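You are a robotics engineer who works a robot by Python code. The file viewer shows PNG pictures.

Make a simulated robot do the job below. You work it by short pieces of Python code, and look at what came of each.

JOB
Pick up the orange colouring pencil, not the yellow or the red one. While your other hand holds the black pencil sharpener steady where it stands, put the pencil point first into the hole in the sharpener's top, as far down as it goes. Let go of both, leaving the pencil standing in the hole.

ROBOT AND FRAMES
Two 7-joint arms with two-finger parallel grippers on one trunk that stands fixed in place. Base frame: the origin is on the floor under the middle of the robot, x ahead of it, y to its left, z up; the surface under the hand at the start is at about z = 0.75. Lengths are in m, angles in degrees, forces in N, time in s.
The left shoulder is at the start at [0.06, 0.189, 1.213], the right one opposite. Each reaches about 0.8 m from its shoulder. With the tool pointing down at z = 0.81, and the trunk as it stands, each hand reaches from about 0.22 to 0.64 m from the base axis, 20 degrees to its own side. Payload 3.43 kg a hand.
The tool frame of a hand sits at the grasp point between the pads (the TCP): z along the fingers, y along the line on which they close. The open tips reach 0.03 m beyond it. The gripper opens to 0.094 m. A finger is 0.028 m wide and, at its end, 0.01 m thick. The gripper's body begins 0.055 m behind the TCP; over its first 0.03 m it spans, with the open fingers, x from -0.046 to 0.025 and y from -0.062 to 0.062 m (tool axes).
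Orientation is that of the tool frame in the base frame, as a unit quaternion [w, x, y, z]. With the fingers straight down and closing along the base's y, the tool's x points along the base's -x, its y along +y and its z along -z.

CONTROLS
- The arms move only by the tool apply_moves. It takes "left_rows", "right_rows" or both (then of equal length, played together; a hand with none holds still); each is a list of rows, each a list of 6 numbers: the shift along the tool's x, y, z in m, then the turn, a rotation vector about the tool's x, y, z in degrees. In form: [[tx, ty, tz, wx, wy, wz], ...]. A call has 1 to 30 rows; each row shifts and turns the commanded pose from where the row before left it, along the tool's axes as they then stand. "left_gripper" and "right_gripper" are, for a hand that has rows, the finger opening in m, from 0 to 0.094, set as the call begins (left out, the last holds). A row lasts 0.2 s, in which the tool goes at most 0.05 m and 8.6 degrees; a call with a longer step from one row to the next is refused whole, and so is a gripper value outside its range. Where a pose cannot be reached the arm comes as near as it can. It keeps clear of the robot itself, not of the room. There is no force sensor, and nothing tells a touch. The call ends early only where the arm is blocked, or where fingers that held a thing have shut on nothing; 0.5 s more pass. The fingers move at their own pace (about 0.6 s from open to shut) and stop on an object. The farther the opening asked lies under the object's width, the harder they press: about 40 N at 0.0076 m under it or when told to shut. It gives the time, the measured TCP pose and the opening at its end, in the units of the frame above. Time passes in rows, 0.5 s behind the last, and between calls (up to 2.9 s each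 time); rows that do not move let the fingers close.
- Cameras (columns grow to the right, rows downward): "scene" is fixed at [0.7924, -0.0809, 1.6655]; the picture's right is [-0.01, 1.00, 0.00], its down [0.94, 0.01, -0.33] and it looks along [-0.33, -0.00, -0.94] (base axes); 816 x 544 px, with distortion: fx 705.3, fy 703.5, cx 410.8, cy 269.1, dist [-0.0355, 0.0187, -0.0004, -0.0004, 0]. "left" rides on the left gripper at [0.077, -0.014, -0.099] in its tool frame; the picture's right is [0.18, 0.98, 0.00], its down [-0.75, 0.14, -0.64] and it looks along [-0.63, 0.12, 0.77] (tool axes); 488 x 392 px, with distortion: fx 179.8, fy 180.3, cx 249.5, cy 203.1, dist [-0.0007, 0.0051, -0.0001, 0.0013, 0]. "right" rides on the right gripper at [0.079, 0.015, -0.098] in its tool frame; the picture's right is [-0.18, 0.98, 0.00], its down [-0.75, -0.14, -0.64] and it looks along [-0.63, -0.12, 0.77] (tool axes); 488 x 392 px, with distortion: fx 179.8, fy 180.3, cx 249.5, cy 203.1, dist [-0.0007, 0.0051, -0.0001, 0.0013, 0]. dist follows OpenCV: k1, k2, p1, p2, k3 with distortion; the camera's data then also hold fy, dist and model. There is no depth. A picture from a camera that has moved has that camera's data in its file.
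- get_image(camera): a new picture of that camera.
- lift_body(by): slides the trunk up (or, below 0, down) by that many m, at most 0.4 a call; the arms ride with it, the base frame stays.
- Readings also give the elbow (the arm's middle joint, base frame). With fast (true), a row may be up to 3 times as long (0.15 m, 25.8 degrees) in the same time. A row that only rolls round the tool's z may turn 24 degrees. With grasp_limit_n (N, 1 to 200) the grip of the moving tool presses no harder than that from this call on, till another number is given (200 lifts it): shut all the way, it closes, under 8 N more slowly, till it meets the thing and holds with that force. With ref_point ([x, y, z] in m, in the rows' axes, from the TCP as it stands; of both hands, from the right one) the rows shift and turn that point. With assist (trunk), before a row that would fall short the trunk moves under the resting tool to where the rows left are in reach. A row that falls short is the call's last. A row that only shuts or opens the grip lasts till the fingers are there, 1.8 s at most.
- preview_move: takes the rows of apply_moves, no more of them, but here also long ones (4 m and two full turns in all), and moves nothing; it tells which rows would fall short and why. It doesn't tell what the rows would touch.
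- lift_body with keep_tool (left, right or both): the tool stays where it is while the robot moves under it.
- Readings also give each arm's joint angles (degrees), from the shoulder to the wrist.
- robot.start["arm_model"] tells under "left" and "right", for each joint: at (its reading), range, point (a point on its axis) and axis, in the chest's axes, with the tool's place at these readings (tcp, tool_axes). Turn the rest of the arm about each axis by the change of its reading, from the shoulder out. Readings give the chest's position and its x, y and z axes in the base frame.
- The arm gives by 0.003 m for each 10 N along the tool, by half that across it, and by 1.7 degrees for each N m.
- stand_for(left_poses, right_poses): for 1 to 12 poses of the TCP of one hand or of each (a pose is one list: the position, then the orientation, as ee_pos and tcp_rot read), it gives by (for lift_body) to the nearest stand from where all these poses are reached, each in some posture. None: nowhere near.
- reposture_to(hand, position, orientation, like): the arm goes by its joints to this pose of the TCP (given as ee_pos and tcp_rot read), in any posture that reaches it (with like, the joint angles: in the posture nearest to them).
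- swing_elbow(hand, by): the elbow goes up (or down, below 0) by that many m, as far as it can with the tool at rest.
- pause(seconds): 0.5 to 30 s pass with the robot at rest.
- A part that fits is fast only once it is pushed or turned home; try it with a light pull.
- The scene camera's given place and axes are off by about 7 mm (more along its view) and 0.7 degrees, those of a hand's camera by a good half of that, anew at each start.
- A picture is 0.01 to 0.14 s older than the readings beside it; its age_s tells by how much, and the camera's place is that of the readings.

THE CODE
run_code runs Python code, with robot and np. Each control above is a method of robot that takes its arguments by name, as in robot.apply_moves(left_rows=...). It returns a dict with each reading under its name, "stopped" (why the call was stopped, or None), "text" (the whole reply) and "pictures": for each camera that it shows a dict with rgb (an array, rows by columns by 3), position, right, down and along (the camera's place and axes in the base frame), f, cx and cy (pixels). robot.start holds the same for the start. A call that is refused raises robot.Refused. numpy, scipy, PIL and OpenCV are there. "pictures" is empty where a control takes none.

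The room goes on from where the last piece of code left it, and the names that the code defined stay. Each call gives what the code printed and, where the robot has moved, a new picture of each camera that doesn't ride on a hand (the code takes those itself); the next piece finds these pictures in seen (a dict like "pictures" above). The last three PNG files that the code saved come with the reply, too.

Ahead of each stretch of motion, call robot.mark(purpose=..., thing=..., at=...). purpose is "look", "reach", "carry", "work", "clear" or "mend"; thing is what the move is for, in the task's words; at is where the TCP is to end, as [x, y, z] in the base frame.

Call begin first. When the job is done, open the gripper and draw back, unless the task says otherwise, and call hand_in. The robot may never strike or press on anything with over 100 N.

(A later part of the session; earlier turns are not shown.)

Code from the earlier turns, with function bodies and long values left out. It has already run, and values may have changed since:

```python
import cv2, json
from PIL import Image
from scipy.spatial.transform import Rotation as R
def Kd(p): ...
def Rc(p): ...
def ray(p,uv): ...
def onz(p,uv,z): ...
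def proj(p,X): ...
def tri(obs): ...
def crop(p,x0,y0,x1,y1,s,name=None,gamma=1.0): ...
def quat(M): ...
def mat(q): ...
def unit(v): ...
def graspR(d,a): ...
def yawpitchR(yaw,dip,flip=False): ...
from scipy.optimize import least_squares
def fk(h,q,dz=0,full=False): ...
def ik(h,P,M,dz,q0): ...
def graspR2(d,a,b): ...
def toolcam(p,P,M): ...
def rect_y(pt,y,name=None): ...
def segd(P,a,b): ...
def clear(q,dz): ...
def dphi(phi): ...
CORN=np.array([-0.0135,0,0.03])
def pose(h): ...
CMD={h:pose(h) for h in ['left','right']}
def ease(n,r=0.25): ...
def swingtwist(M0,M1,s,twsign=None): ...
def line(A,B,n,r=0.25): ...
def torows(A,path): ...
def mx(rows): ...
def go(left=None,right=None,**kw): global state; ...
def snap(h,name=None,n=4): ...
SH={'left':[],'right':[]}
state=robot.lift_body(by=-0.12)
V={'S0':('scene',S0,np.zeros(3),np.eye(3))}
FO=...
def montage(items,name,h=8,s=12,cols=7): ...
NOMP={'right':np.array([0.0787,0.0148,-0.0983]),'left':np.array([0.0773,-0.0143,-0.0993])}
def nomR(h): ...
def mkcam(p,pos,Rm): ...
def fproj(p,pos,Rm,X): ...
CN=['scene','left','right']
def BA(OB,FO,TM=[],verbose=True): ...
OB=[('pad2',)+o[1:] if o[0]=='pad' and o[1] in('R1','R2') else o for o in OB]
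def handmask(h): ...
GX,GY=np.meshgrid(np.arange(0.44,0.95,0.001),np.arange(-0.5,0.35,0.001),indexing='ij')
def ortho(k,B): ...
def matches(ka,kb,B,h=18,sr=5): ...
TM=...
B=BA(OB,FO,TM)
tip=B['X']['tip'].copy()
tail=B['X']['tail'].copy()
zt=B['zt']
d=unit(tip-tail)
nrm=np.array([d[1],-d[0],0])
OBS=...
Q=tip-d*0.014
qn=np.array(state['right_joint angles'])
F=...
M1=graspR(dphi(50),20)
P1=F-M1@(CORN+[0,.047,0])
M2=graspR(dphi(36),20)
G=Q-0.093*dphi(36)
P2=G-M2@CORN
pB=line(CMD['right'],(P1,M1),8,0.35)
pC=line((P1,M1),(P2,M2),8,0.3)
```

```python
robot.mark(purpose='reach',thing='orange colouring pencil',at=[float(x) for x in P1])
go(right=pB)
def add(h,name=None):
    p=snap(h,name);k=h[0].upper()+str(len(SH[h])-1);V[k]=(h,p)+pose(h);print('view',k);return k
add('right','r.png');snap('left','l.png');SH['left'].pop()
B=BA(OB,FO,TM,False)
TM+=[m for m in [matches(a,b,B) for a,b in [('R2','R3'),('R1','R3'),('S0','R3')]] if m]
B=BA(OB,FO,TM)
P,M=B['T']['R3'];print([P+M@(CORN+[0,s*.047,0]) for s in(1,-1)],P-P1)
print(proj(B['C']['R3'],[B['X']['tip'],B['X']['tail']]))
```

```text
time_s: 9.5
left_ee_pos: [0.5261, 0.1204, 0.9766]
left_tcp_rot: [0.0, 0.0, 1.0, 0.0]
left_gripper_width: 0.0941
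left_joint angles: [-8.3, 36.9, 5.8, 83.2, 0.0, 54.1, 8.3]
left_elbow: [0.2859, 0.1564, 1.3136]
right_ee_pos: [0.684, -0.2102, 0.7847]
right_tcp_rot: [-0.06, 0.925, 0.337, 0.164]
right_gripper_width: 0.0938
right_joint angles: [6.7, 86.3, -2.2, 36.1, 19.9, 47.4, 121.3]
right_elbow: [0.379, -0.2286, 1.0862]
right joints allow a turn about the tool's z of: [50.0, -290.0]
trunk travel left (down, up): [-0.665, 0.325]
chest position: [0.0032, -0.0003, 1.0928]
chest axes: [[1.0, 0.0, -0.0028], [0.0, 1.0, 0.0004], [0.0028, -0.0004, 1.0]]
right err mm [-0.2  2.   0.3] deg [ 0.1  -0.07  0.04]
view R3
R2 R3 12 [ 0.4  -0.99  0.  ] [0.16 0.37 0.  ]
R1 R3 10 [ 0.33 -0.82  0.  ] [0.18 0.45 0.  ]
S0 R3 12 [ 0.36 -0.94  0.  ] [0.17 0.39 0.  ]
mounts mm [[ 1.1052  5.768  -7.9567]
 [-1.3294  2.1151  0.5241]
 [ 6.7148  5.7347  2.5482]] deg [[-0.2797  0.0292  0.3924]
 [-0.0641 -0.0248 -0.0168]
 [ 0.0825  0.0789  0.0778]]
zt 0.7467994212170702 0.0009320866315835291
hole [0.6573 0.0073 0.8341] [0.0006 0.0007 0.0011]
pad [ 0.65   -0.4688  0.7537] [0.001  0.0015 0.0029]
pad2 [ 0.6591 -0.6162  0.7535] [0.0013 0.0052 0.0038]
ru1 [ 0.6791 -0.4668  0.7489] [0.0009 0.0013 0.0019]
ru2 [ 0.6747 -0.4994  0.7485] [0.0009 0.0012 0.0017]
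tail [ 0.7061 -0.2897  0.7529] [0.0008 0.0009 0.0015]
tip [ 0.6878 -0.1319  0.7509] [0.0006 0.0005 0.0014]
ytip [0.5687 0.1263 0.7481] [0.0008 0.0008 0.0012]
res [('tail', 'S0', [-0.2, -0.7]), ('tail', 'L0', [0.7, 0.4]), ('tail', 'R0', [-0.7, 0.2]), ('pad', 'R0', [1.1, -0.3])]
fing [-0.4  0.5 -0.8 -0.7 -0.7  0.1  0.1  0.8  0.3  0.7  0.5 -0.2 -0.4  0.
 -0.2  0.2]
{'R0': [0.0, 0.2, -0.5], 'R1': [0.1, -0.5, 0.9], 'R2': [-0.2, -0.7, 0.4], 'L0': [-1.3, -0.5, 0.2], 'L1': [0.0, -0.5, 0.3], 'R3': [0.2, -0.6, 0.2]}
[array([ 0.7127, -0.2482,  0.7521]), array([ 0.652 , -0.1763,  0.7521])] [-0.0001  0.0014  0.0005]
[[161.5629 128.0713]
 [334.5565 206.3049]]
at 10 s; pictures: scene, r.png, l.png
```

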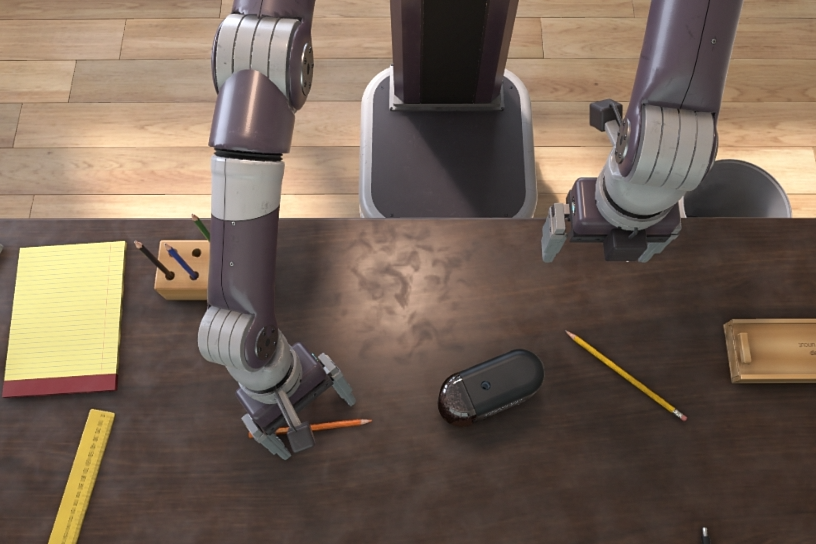

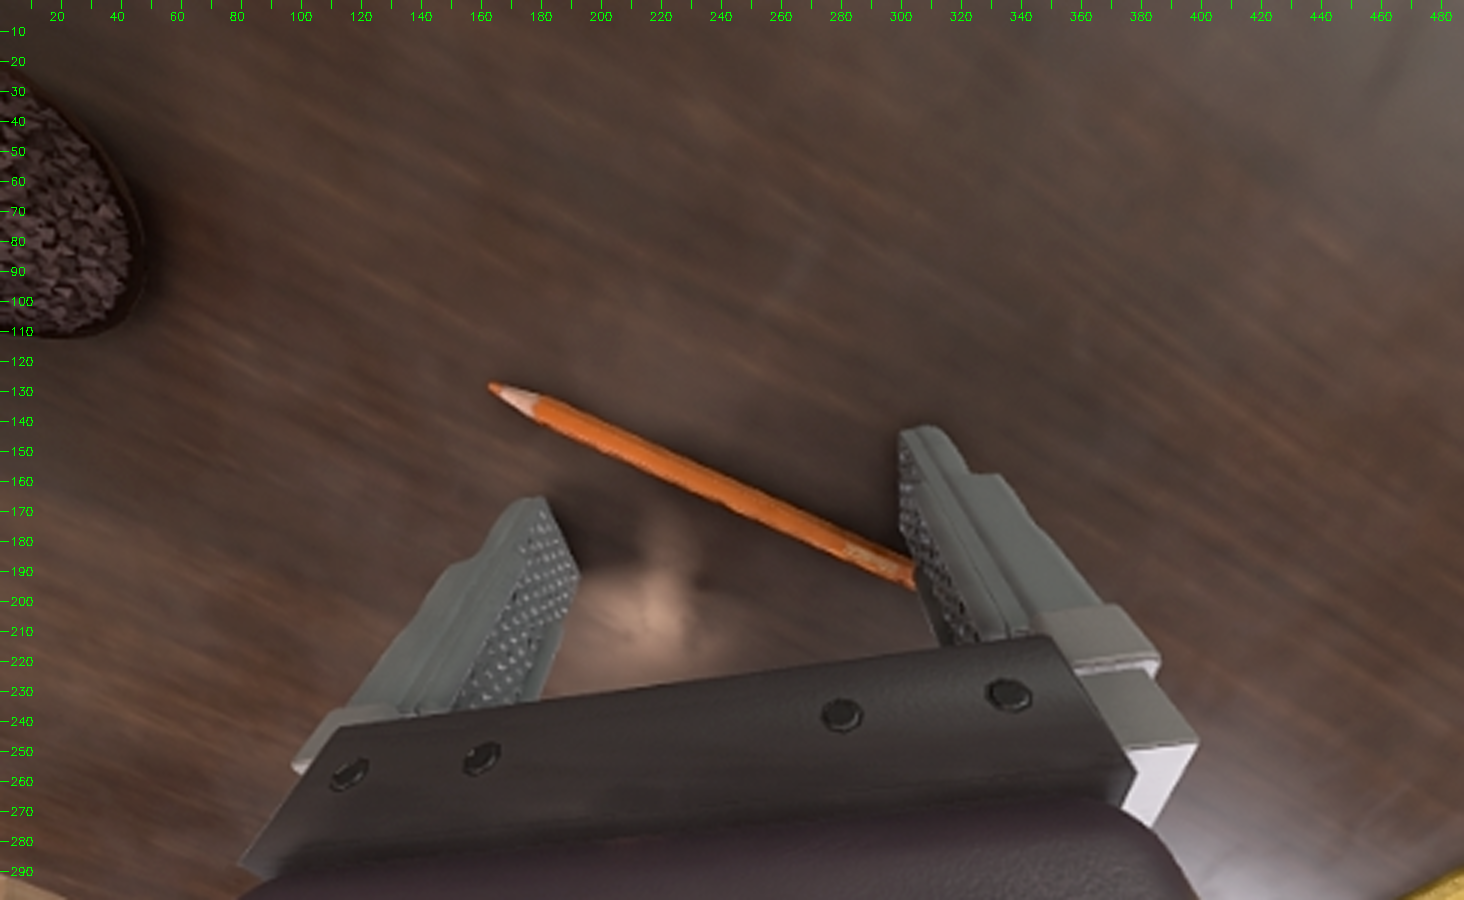

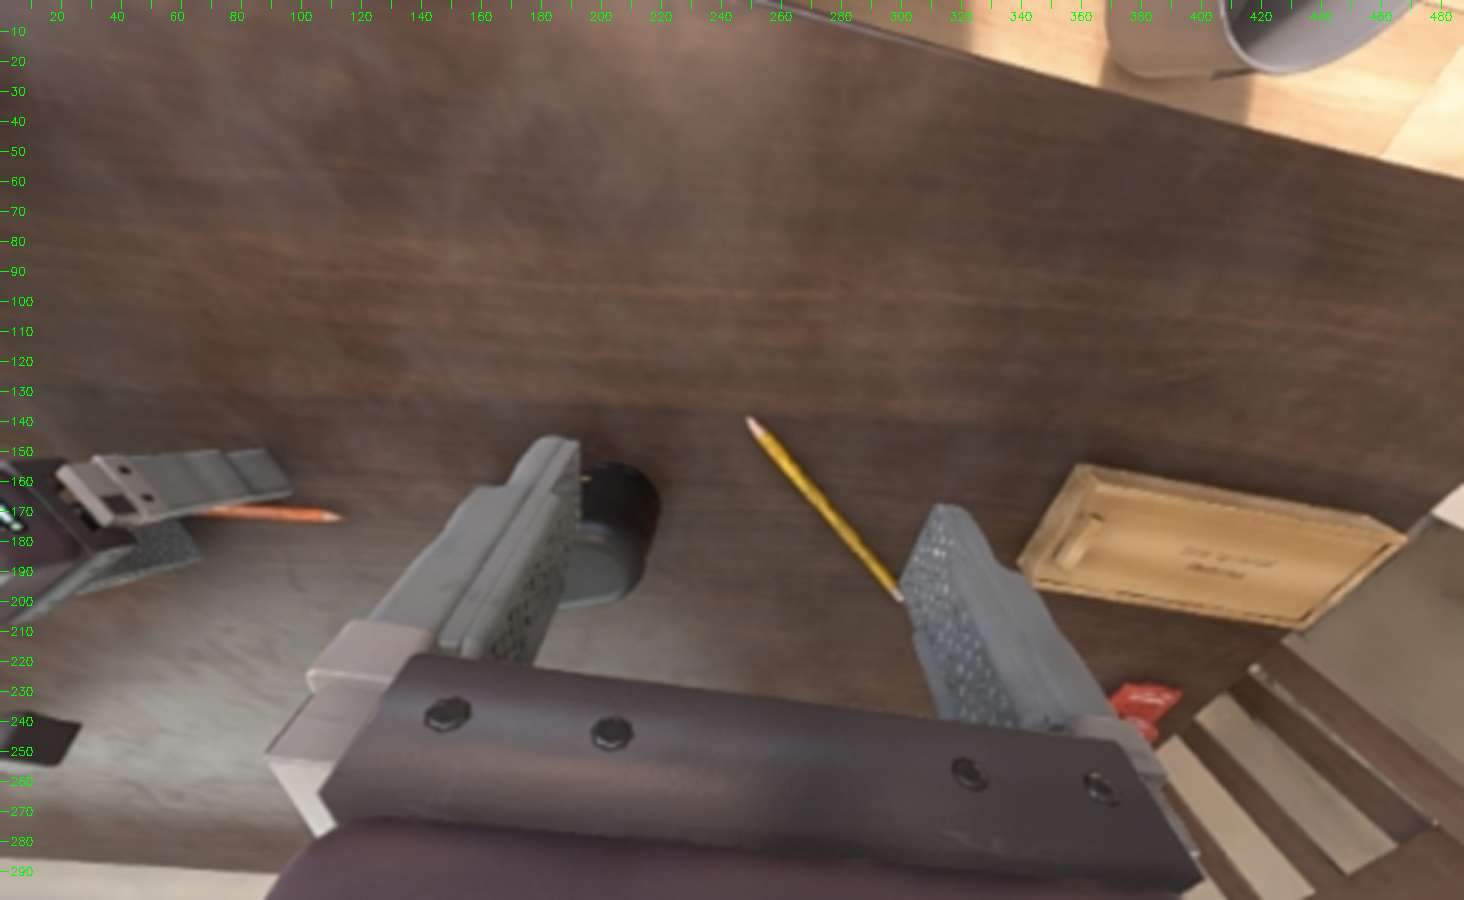

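```python
zt=B['zt']
M2=graspR(dphi(35),20);G=Q-0.094*dphi(35);G[2]=zt+0.0007;P2=G-M2@CORN
pC=line(CMD['right'],(P2,M2),9,0.35)
for i,(p,m) in enumerate(pC): p[2]=P2[2]+(0.0015 if i==0 else 0)
robot.mark(purpose='reach',thing='orange colouring pencil',at=[float(x) for x in P2])
go(right=pC)
k=add('right','r.png')
def cal(k):
    h=V[k][0];p=V[k][1];m=B['mt'][CN.index(h)];Rg=Rc(p)
    return mkcam(p,p['position']+Rg@m[:3],Rg@R.from_rotvec(m[3:]).as_matrix())
def tpose(k):
    h=V[k][0];p=V[k][1];M=Rc(p)@B['NR'][h].T;return p['position']-M@NOMP[h],M
P,M=tpose(k);print([P+M@(CORN+[0,s*.047,0]) for s in(1,-1)],P-P2)
```

```text
time_s: 11.6
left_ee_pos: [0.5259, 0.1207, 0.9766]
left_tcp_rot: [0.0, 0.0, 1.0, 0.0]
left_gripper_width: 0.0941
left_joint angles: [-8.3, 37.0, 5.8, 83.1, 0.0, 54.1, 8.3]
left_elbow: [0.2872, 0.1587, 1.313]
right_ee_pos: [0.6369, -0.2192, 0.7839]
right_tcp_rot: [-0.079, 0.874, 0.453, 0.156]
right_gripper_width: 0.094
right_joint angles: [9.3, 73.6, 7.1, 50.7, 27.3, 42.5, 96.6]
right_elbow: [0.3673, -0.2409, 1.1337]
right joints allow a turn about the tool's z of: [70.0, -270.0]
trunk travel left (down, up): [-0.665, 0.325]
chest position: [0.0028, 0.0001, 1.0928]
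chest axes: [[1.0, -0.0001, -0.0025], [0.0001, 1.0, 0.0], [0.0025, 0.0, 1.0]]
right err mm [0.  1.5 3.6] deg [ 0.01 -0.23 -0.24]
view R4
[array([ 0.6733, -0.2481,  0.7502]), array([ 0.5965, -0.1938,  0.75  ])] [-0.0007  0.0016  0.0026]
at 12 s; pictures: scene, r.png
```

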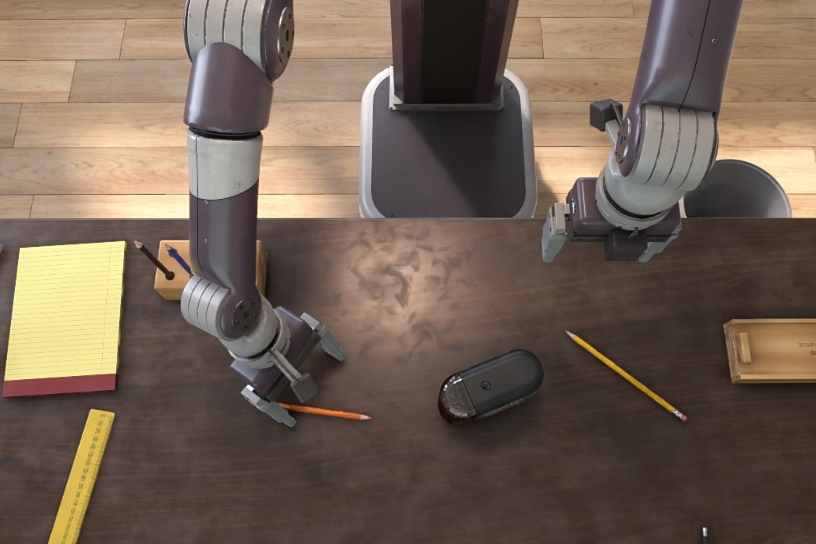

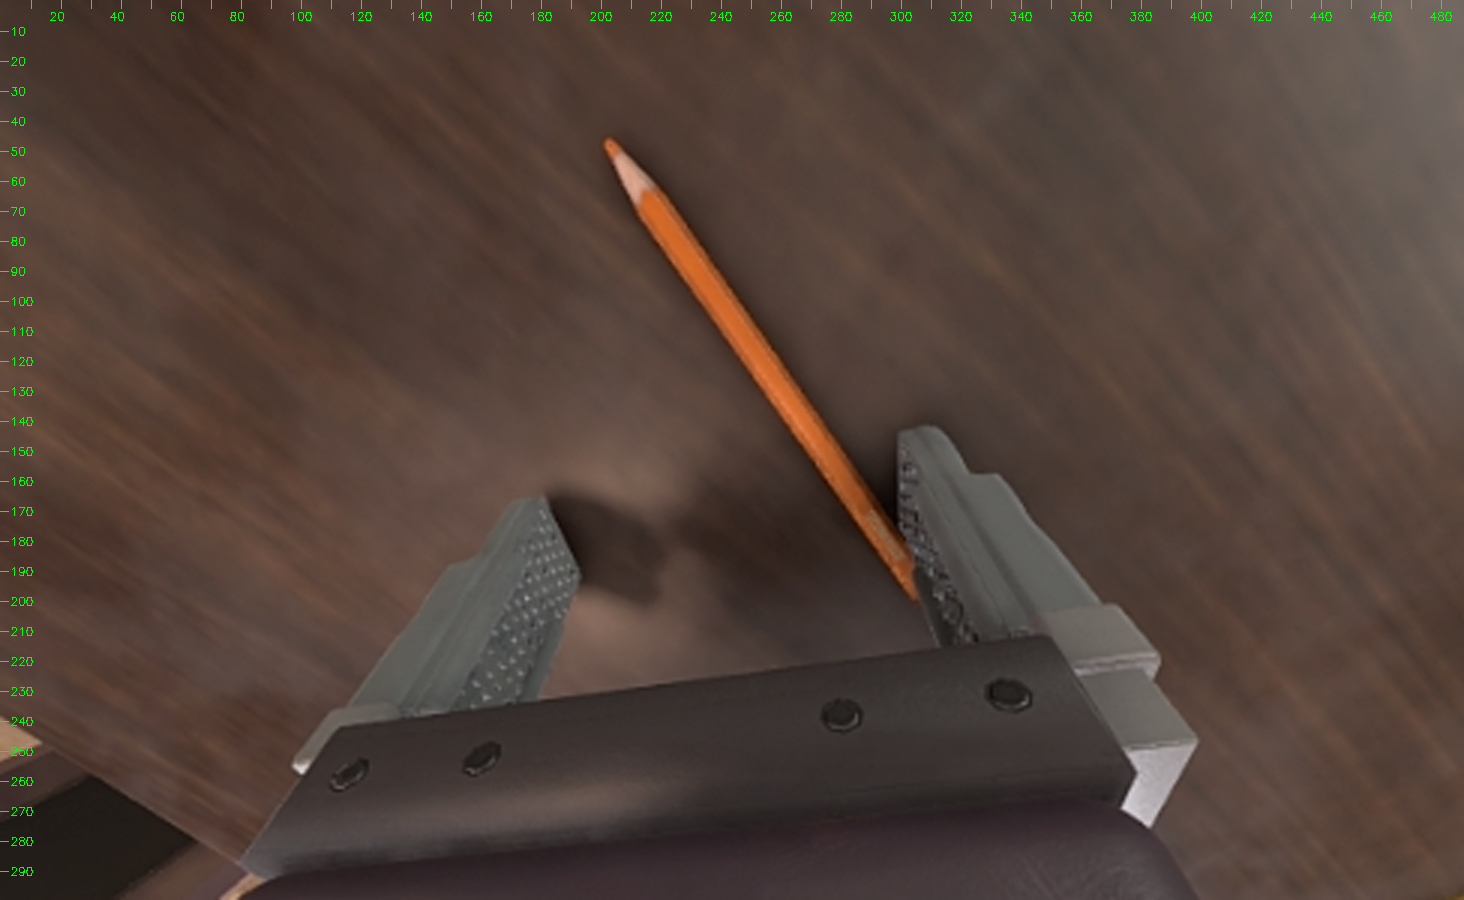

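```python
OB+=[('tip','R3',162.3,128.3)]
B=BA(OB,FO,TM,False)
TM+=[m for m in [matches(a,b,B) for a,b in [('R2','R4'),('R1','R4'),('R3','R4'),('S0','R4')]] if m]
B=BA(OB,FO,TM)
for k in ['R3','R4']:
    P,M=B['T'][k];print([P+M@(CORN+[0,s*.047,0]) for s in(1,-1)])
for q,pp in [([6.7, 86.3, -2.2, 36.1, 19.9, 47.4, 121.3],P1),(state['right_joint angles'],P2)]: print(fk('right',q,-0.1212)[0]-pp)
Bn=BA(OB,[],TM)
Image.fromarray(np.hstack([crop(V['R3'][1],160,145,240,215,9,None,.6),crop(V['R4'][1],160,145,240,215,9,None,.6)])).save('r.png')
```

```text
R1 R4 2 [-1.37  0.3   0.  ] [0.04 0.37 0.  ]
S0 R4 4 [-1.2   0.25  0.  ] [0.02 0.08 0.  ]
mounts mm [[ 0.8897  5.7032 -7.937 ]
 [-1.304   2.1468  0.4162]
 [ 6.8311  5.7879  2.4354]] deg [[-0.2736  0.0442  0.4092]
 [-0.0618 -0.035  -0.0011]
 [ 0.0794  0.0725  0.0956]]
zt 0.7469444872106917 0.0009160195973466112
hole [0.6572 0.0072 0.8343] [0.0006 0.0007 0.0011]
pad [ 0.6498 -0.4687  0.7539] [0.001  0.0015 0.0029]
pad2 [ 0.6588 -0.6162  0.7536] [0.0013 0.0052 0.0038]
ru1 [ 0.6788 -0.4667  0.7491] [0.0009 0.0012 0.0019]
ru2 [ 0.6744 -0.4993  0.7487] [0.0009 0.0012 0.0017]
tail [ 0.7059 -0.2897  0.753 ] [0.0008 0.0008 0.0015]
tip [ 0.6877 -0.1321  0.7505] [0.0005 0.0005 0.0012]
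ytip [0.5686 0.1263 0.7483] [0.0008 0.0008 0.0012]
res [('tail', 'S0', [-0.2, -0.7]), ('tail', 'L0', [0.7, 0.4]), ('tail', 'R0', [-0.7, 0.2]), ('pad', 'R0', [1.1, -0.3])]
fing [-0.6  0.6 -0.9 -0.7 -0.7  0.2  0.1  0.9  0.4  0.7  0.5 -0.2 -0.5 -0.
 -0.2  0.1]
{'R0': [-0.0, 0.2, -0.5], 'R1': [-0.1, -0.5, 0.9], 'R2': [-0.4, -0.7, 0.4], 'L0': [-1.3, -0.5, 0.2], 'L1': [0.0, -0.5, 0.3], 'R3': [-0.1, -0.5, 0.2], 'R4': [0.3, -0.1, -0.7]}
[array([ 0.7124, -0.2481,  0.7521]), array([ 0.6518, -0.1763,  0.7521])]
[array([ 0.6743, -0.2484,  0.7505]), array([ 0.5976, -0.1941,  0.7502])]
[-0.0028  0.0025  0.0023]
[-0.0018  0.0026  0.004 ]
mounts mm [[ 0.7188  6.2279 -7.7414]
 [-1.8442  1.2137  0.0867]
 [ 7.2421  5.2895  2.642 ]] deg [[-0.2509  0.0273  0.3072]
 [-0.0997  0.0432 -0.0735]
 [ 0.0385  0.0978 -0.0002]]
zt 0.7465201508993702 0.0029349516769394427
hole [0.6571 0.0072 0.8338] [0.0013 0.001  0.003 ]
pad [ 0.6505 -0.4689  0.7534] [0.0012 0.0015 0.004 ]
pad2 [ 0.6599 -0.6163  0.7533] [0.0017 0.0052 0.0047]
ru1 [ 0.6796 -0.4668  0.7488] [0.0012 0.0013 0.0034]
ru2 [ 0.6752 -0.4994  0.7483] [0.0012 0.0013 0.0033]
tail [ 0.7063 -0.2898  0.7526] [0.001  0.0009 0.0032]
tip [ 0.6878 -0.1322  0.75  ] [0.0009 0.0007 0.003 ]
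ytip [0.5683 0.126  0.7478] [0.0016 0.0012 0.003 ]
res [('tail', 'S0', [-0.2, -0.7]), ('tail', 'L0', [0.7, 0.4]), ('tail', 'R0', [-0.7, 0.2]), ('pad', 'R0', [1.1, -0.3])]
fing []
{'R0': [0.0, -0.1, -0.3], 'R1': [-0.1, -0.4, 0.8], 'R2': [-0.5, -0.6, 0.4], 'L0': [-1.2, -0.4, 0.2], 'L1': [0.2, -0.4, 0.3], 'R3': [-0.2, -0.4, 0.2], 'R4': [0.1, -0.2, -0.8]}
at 12 s; pictures: r.png
```

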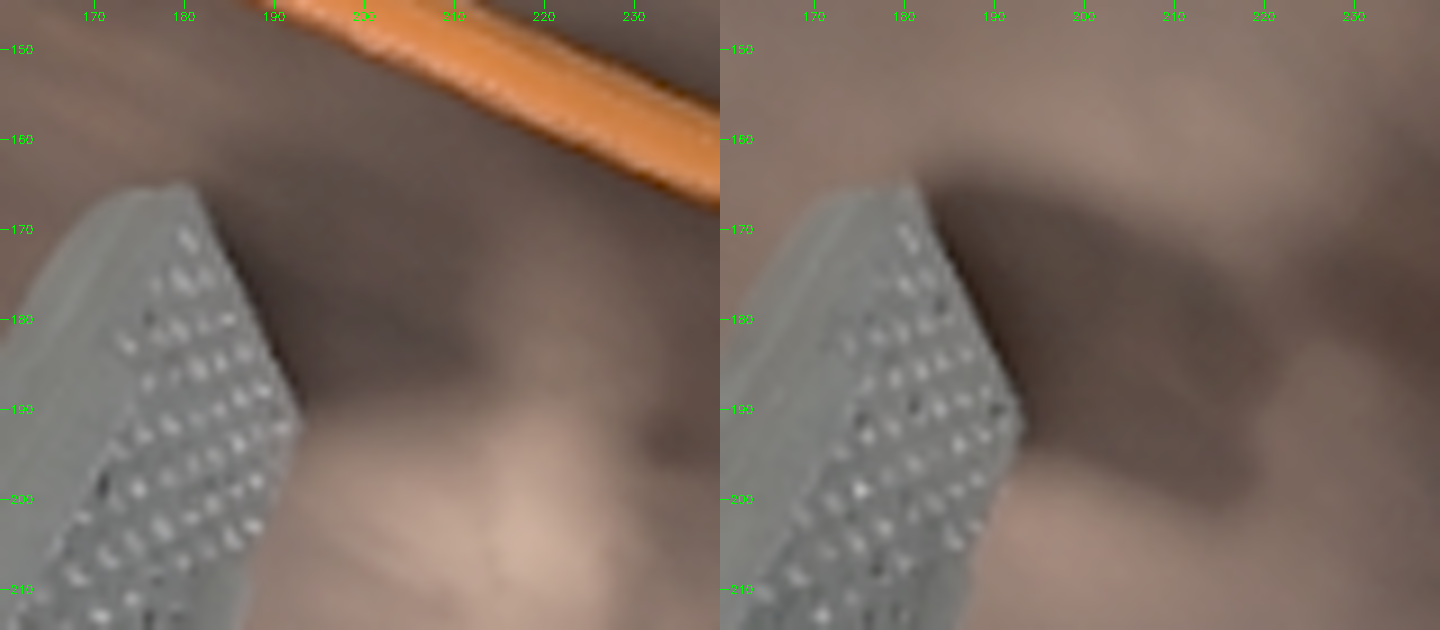

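```python
c=B['C']['R4'];t1=onz(c,(202,45.5),0.7507);t2=onz(c,(290,173),0.7507);d1=unit(t1-t2);Q1=t1-d1*0.017
P,M=B['T']['R4'];Gc=P+M@CORN
print(t1,np.degrees(np.arctan2(d1[0],d1[1])),np.degrees(np.arctan2(*(Q1-Gc)[:2])),np.linalg.norm(Q1-Gc))
ph=float(np.clip(np.degrees(np.arctan2(*(Q1-Gc)[:2]))-1,32,37))
M3=graspR(dphi(ph),20);P3=G+[0,0,0.0026]-M3@CORN
robot.mark(purpose='reach',thing='orange colouring pencil',at=[float(x) for x in P3])
go(right=[(P3,M3)]*9,right_gripper=0.0,grasp_limit_n=6)
k=add('right','r.png');P,M=tpose(k);print(P+M@CORN,P-P3)
Lx=snap('left');SH['left'].pop();crop(Lx,20,110,140,200,8,'l.png',.7)
```

```text
[ 0.6853 -0.133   0.7507] 7.865387612244745 33.337869529723115 0.08549156593412574
time_s: 14.0
left_ee_pos: [0.526, 0.1202, 0.9766]
left_tcp_rot: [0.0, 0.0, 1.0, 0.001]
left_gripper_width: 0.0941
left_joint angles: [-8.3, 37.0, 5.8, 83.1, 0.0, 54.1, 8.3]
left_elbow: [0.2872, 0.1587, 1.313]
right_ee_pos: [0.6362, -0.2196, 0.783]
right_tcp_rot: [-0.083, 0.863, 0.474, 0.151]
right_gripper_width: 0.0596
right_joint angles: [9.4, 74.6, 6.4, 49.4, 26.5, 44.7, 94.8]
right_elbow: [0.3694, -0.2415, 1.1258]
right joints allow a turn about the tool's z of: [70.0, -270.0]
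trunk travel left (down, up): [-0.665, 0.325]
chest position: [0.0029, -0.0004, 1.0928]
chest axes: [[1.0, 0.0, -0.0026], [0.0, 1.0, 0.0005], [0.0026, -0.0005, 1.0]]
right err mm [-0.6  1.   0.1] deg [-0.12  0.08 -0.11]
view R5
[ 0.6355 -0.2233  0.7509] [ 0.     -0.0006  0.0008]
at 17 s; pictures: scene, r.png, l.png
```

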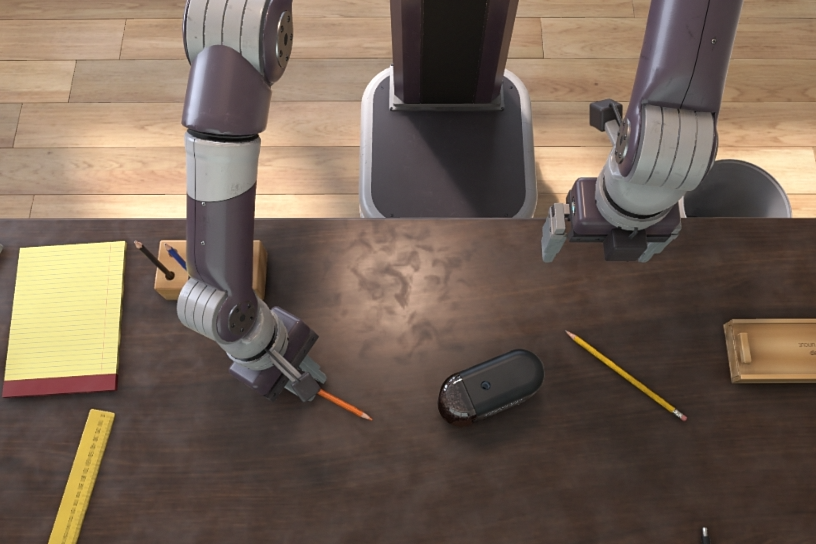

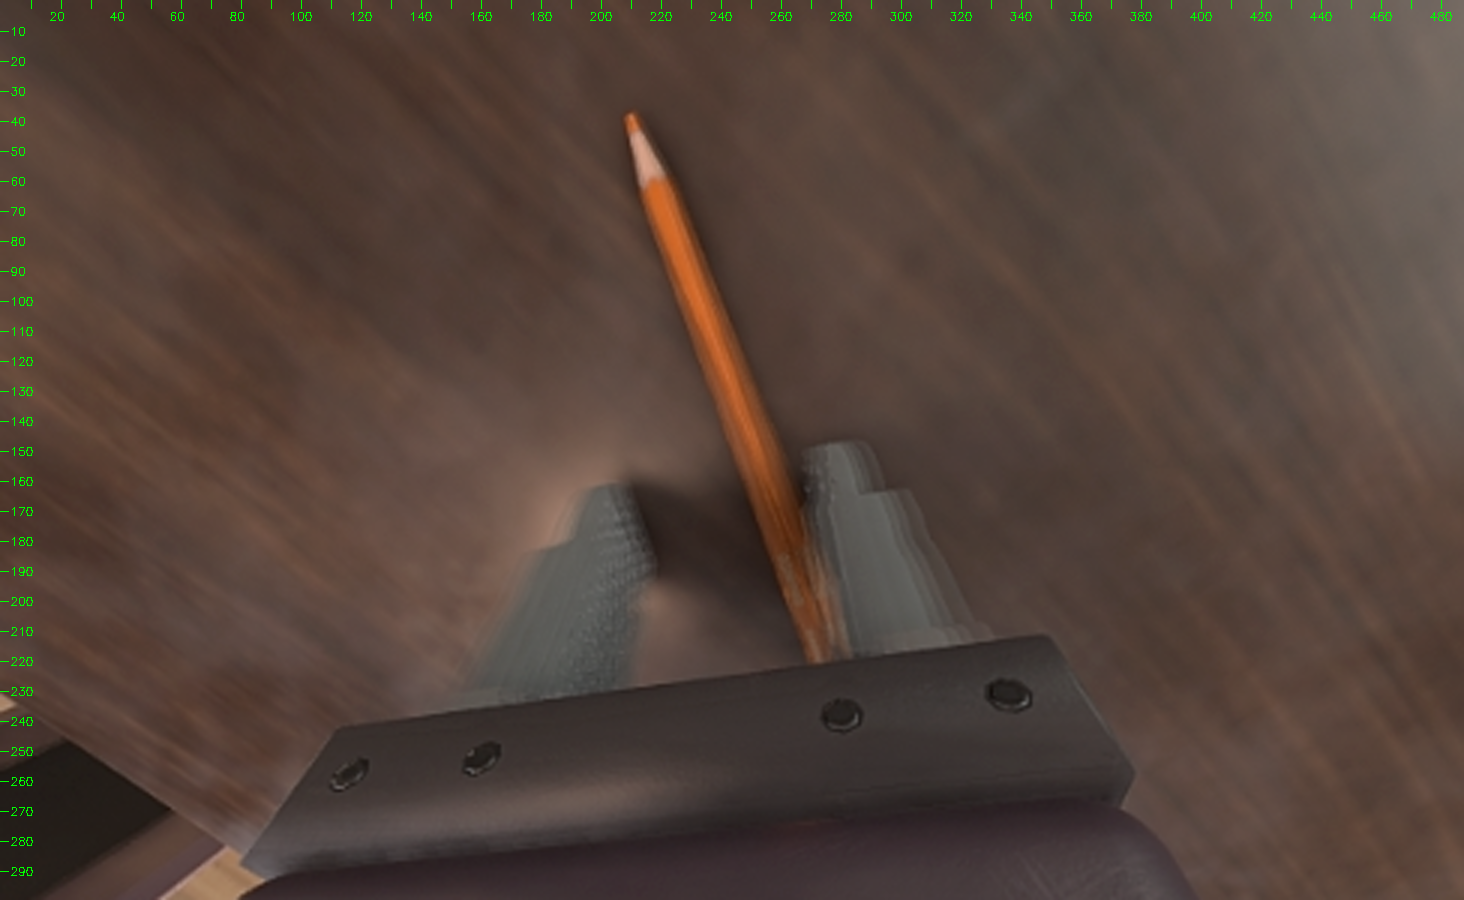

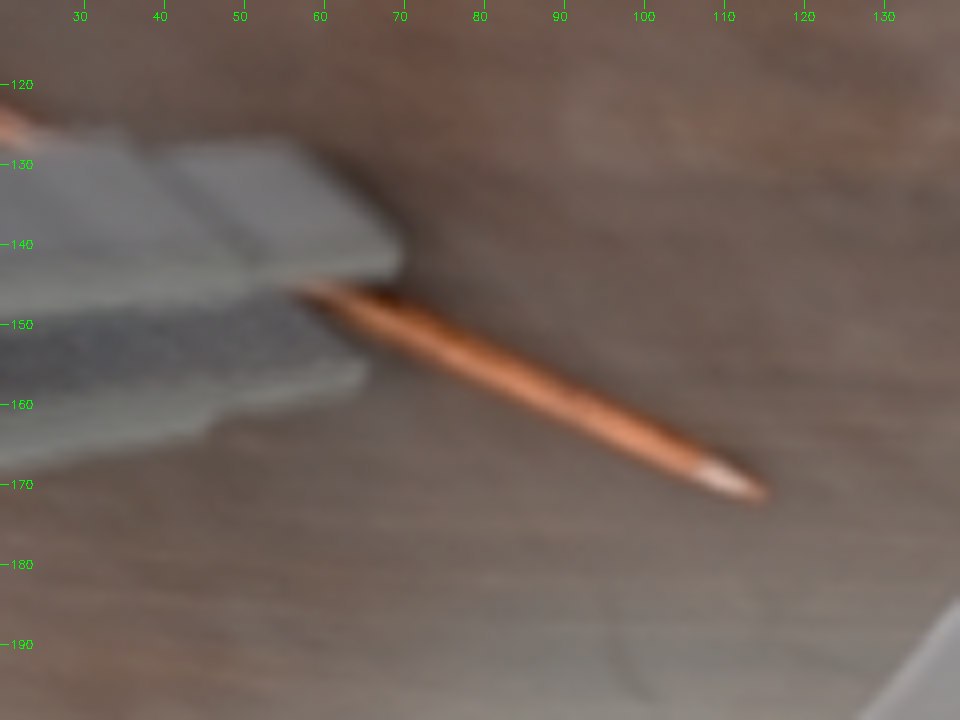

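```python
del V['R5'];SH['right'].pop()
k=add('right','r.png');crop(V[k][1],200,135,290,230,10,'r2.png',.6)
Lx=snap('left');SH['left'].pop();crop(Lx,0,100,140,190,8,'l.png',.7)
cR=mkcam(V[k][1],*B['MT']['right'])
print(proj(cR,[[.0135,.0037,.03],[.0135,-.0037,.03],[-.0135,.0037,.03],[-.0135,-.0037,.03]]))
```

```text
view R5
[[241.6219 154.5636]
 [232.2869 156.2471]
 [248.245  183.486 ]
 [239.8882 184.8237]]
at 17 s; pictures: r.png, r2.png, l.png
```

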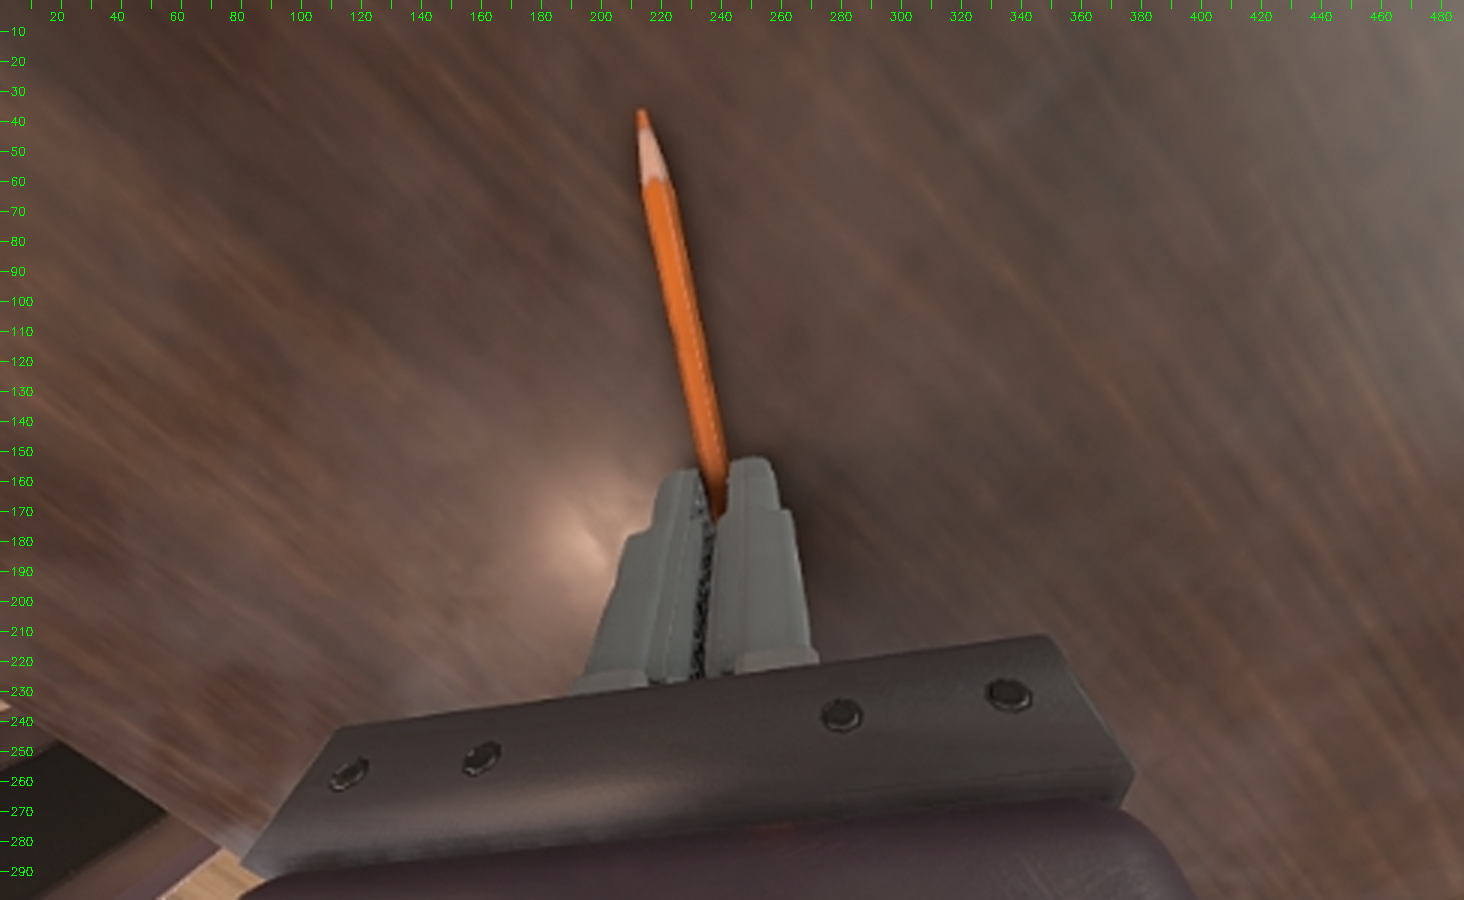

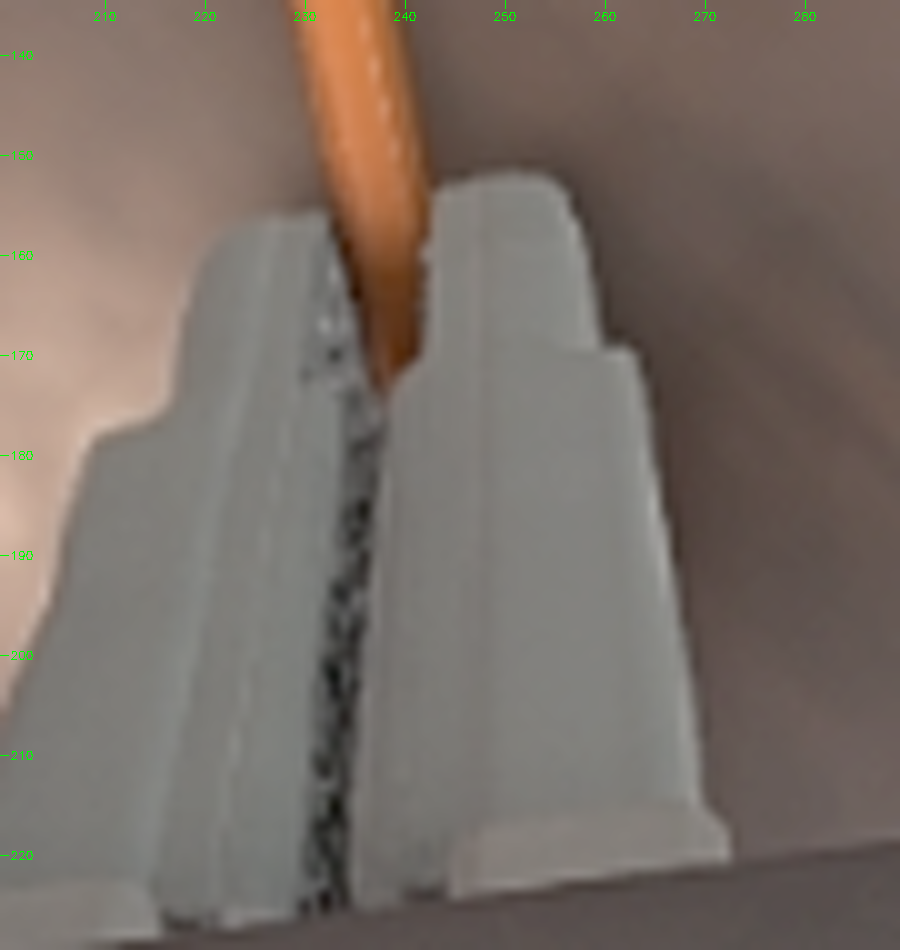

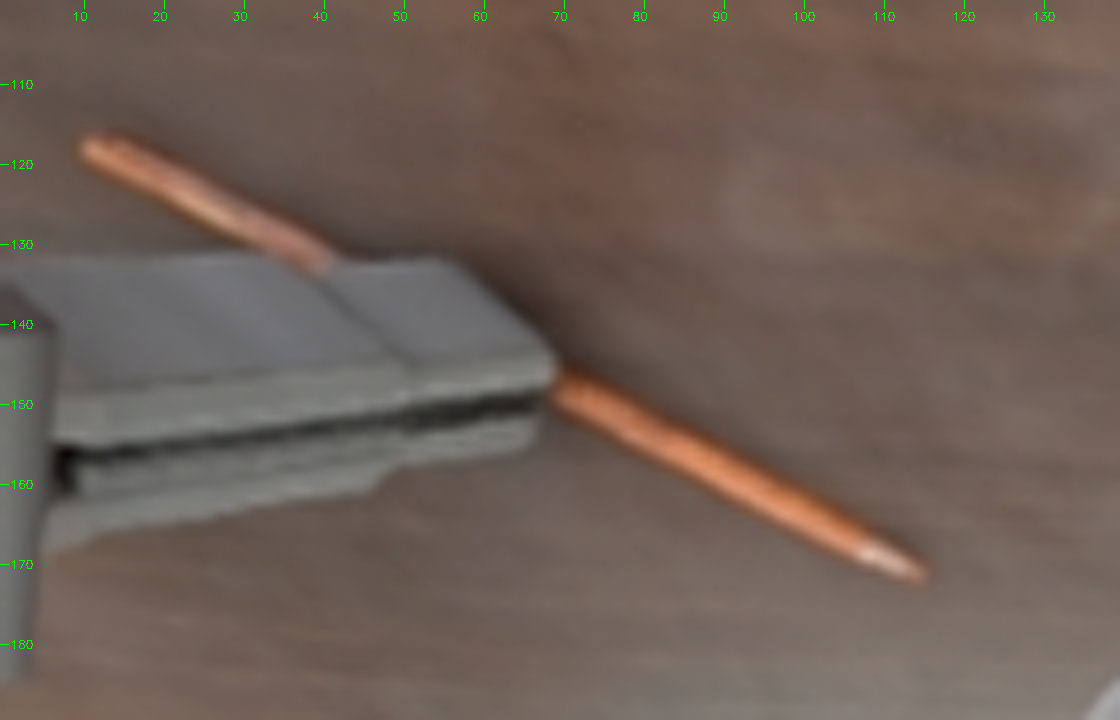

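```python
Lgr=Lx;Sgr=snap('scene')
P4=P3+[0.004,0.012,0.05]
robot.mark(purpose='carry',thing='orange colouring pencil',at=[float(x) for x in P4])
path=[(P3,M3)]*3+[(P3+np.array([0.004*s*s,0.012*s*s,0.05*s]),M3) for s in ease(5,0.4)]
go(right=path,right_gripper=0.0,grasp_limit_n=25)
k=add('right','r.png');P,M=tpose(k);print(P-P4)
Lx=snap('left');SH['left'].pop();crop(Lx,0,100,140,220,8,'l.png',.7)
```

```text
time_s: 19.5
left_ee_pos: [0.526, 0.1204, 0.9766]
left_tcp_rot: [0.0, 0.0, 1.0, 0.001]
left_gripper_width: 0.0941
left_joint angles: [-8.3, 37.0, 5.8, 83.1, 0.0, 54.1, 8.3]
left_elbow: [0.2872, 0.1587, 1.313]
right_ee_pos: [0.6394, -0.2068, 0.8345]
right_tcp_rot: [-0.082, 0.863, 0.475, 0.153]
right_gripper_width: 0.0061
right_joint angles: [8.1, 67.5, 6.2, 53.6, 25.1, 46.8, 97.8]
right_elbow: [0.3653, -0.2326, 1.1667]
right joints allow a turn about the tool's z of: [70.0, -270.0]
trunk travel left (down, up): [-0.665, 0.325]
chest position: [0.0029, -0.0003, 1.0928]
chest axes: [[1.0, 0.0, -0.0026], [0.0, 1.0, 0.0004], [0.0026, -0.0004, 1.0]]
right err mm [-1.4  1.8  1.6] deg [-0.13 -0.18 -0.04]
view R6
[-0.0016  0.0008  0.001 ]
at 19 s; pictures: scene, r.png, l.png
```

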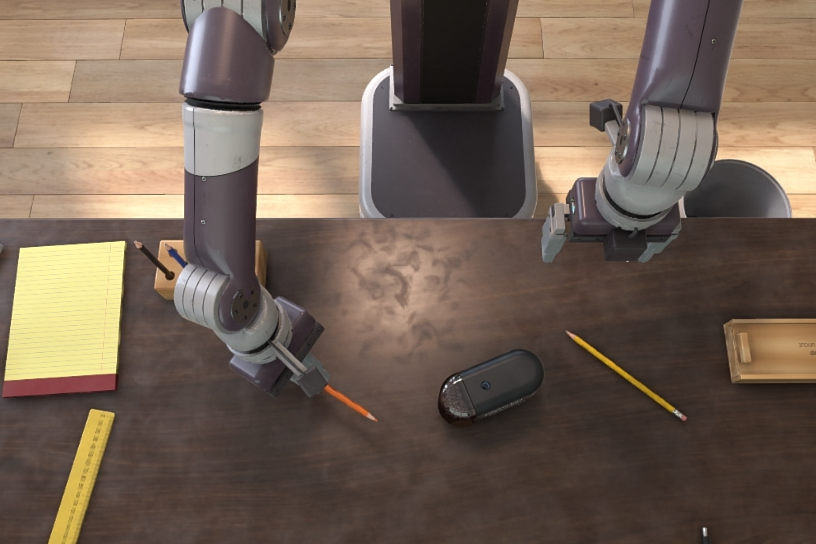

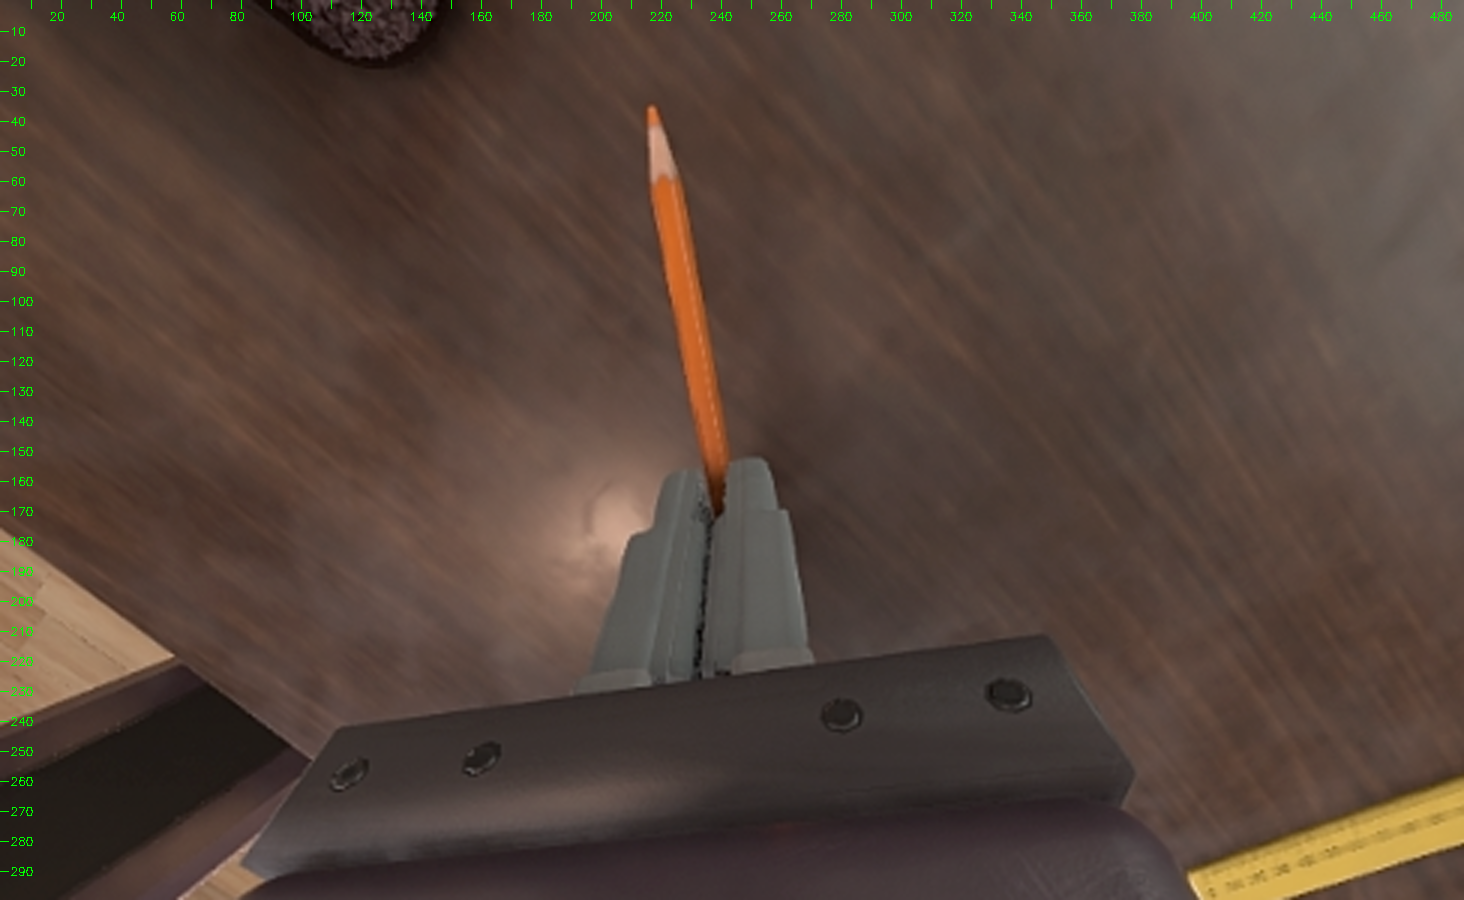

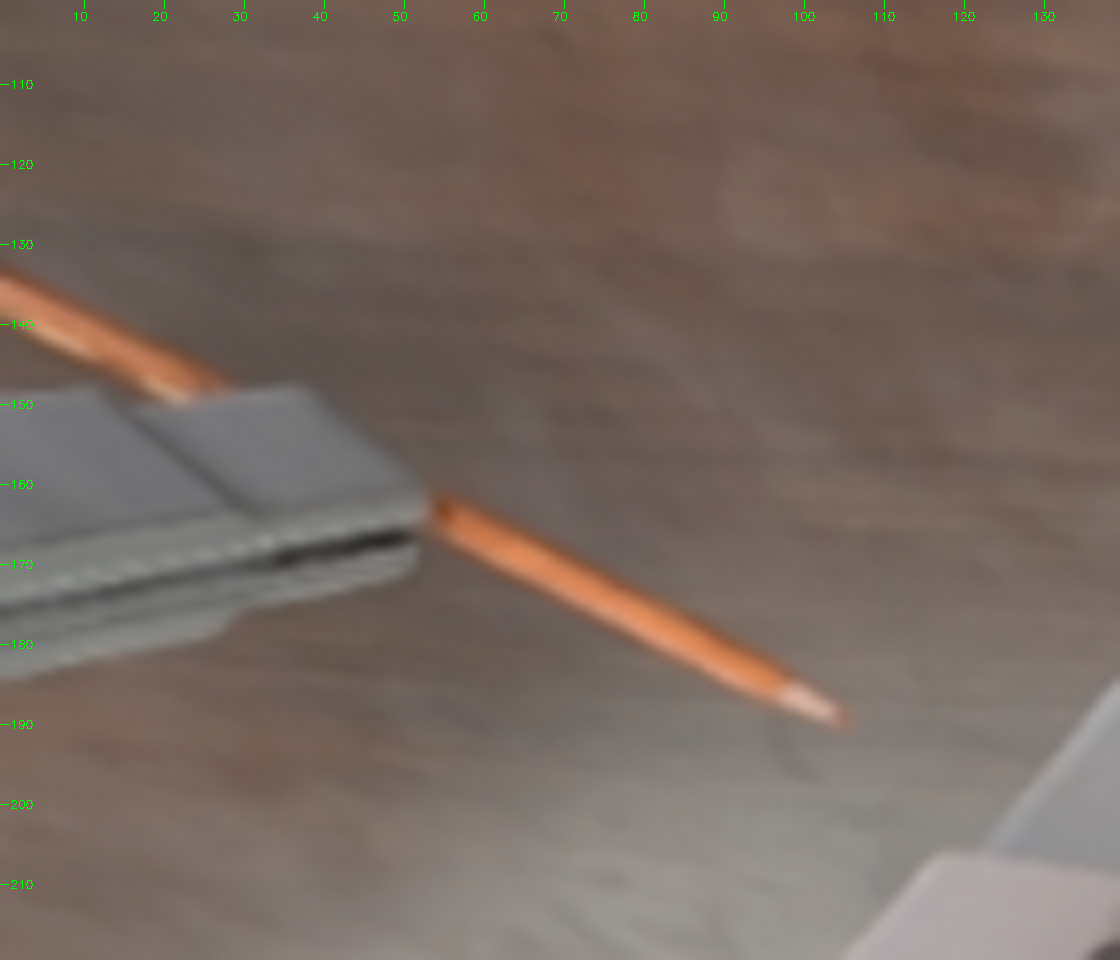

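```python
Sx=snap('scene');crop(Sx,310,375,400,435,10,'s.png',.7)
def calp(h,p):
    m=B['mt'][CN.index(h)];Rg=Rc(p);return mkcam(p,p['position']+Rg@m[:3],Rg@R.from_rotvec(m[3:]).as_matrix())
X,res=tri([(cal('R6'),(216.6,34.6)),(calp('left',Lx),(106.3,189.8)),(calp('scene',Sx),(377.3,420))]);P,M=tpose('R6');print(X,res,M.T@(X-P))
X,res=tri([(cal('R5'),(213,35.7)),(calp('left',Lgr),(115.8,171.5)),(calp('scene',Sgr),(371.6,419))]);P,M=tpose('R5');print(X,res,M.T@(X-P))
H=B['X']['hole']
def topview(c,z,half=0.08,s=0.00025,cen=None):
    cen=H if cen is None else cen
    xs=np.arange(-half,half,s);X,Y=np.meshgrid(cen[0]+xs,cen[1]+xs,indexing='ij')
    uv=fproj(c,c['position'],Rc(c),np.stack([X.ravel(),Y.ravel(),np.full(X.size,z)],1)).astype(np.float32)
    im=cv2.remap(c['rgb'],uv[:,0].reshape(X.shape),uv[:,1].reshape(X.shape),cv2.INTER_CUBIC)
    return (255*(im/255.)**0.6).astype(np.uint8)
Image.fromarray(np.vstack([np.hstack([topview(B['C'][k],H[2]) for k in ks]) for ks in [('S0','R0'),('R1','R2')]])).save('o.png')
c=B['C']['S0']
e1=[onz(c,uv,0.828) for uv in [(460,371),(510,350.5)]];e2=[onz(c,uv,0.824) for uv in [(477,415.3),(527,394.5)]]
print(e1,e2,unit(e1[1]-e1[0]),unit(e2[1]-e2[0]))
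e=unit(e1[1]-e1[0]+e2[1]-e2[0]);w=np.array([e[1],-e[0],0])
print([(x-H)@w for x in e1+e2],[(x-H)@e for x in e1+e2],(onz(c,(541,363),0.826)-H)@e,(onz(c,(438,406),0.826)-H)@e)
```

```text
[ 0.6944 -0.1222  0.8016] [np.float64(0.0003130820946069265), np.float64(0.0003603571582998764), np.float64(0.0002739430693123555)] [0.0846 0.0006 0.0652]
[ 0.6881 -0.1323  0.7486] [np.float64(0.0016982878525828378), np.float64(0.0003023494108985006), np.float64(0.001705854728081513)] [ 0.0841 -0.0037  0.0666]
[array([ 0.6389, -0.022 ,  0.828 ]), array([0.6137, 0.0394, 0.828 ])] [array([ 0.6914, -0.0027,  0.824 ]), array([0.6668, 0.058 , 0.824 ])] [-0.3789  0.9254  0.    ] [-0.3758  0.9267  0.    ]
[np.float64(-0.028021213503809424), np.float64(-0.02813068419410619), np.float64(0.027906282891810026), np.float64(0.028015753582106787)] [np.float64(-0.0201877339077917), np.float64(0.046228186002853396), np.float64(-0.02211739861905264), np.float64(0.04342706856166861)] 0.07504794824120434 -0.06090114517541568
at 19 s; pictures: s.png, o.png
```

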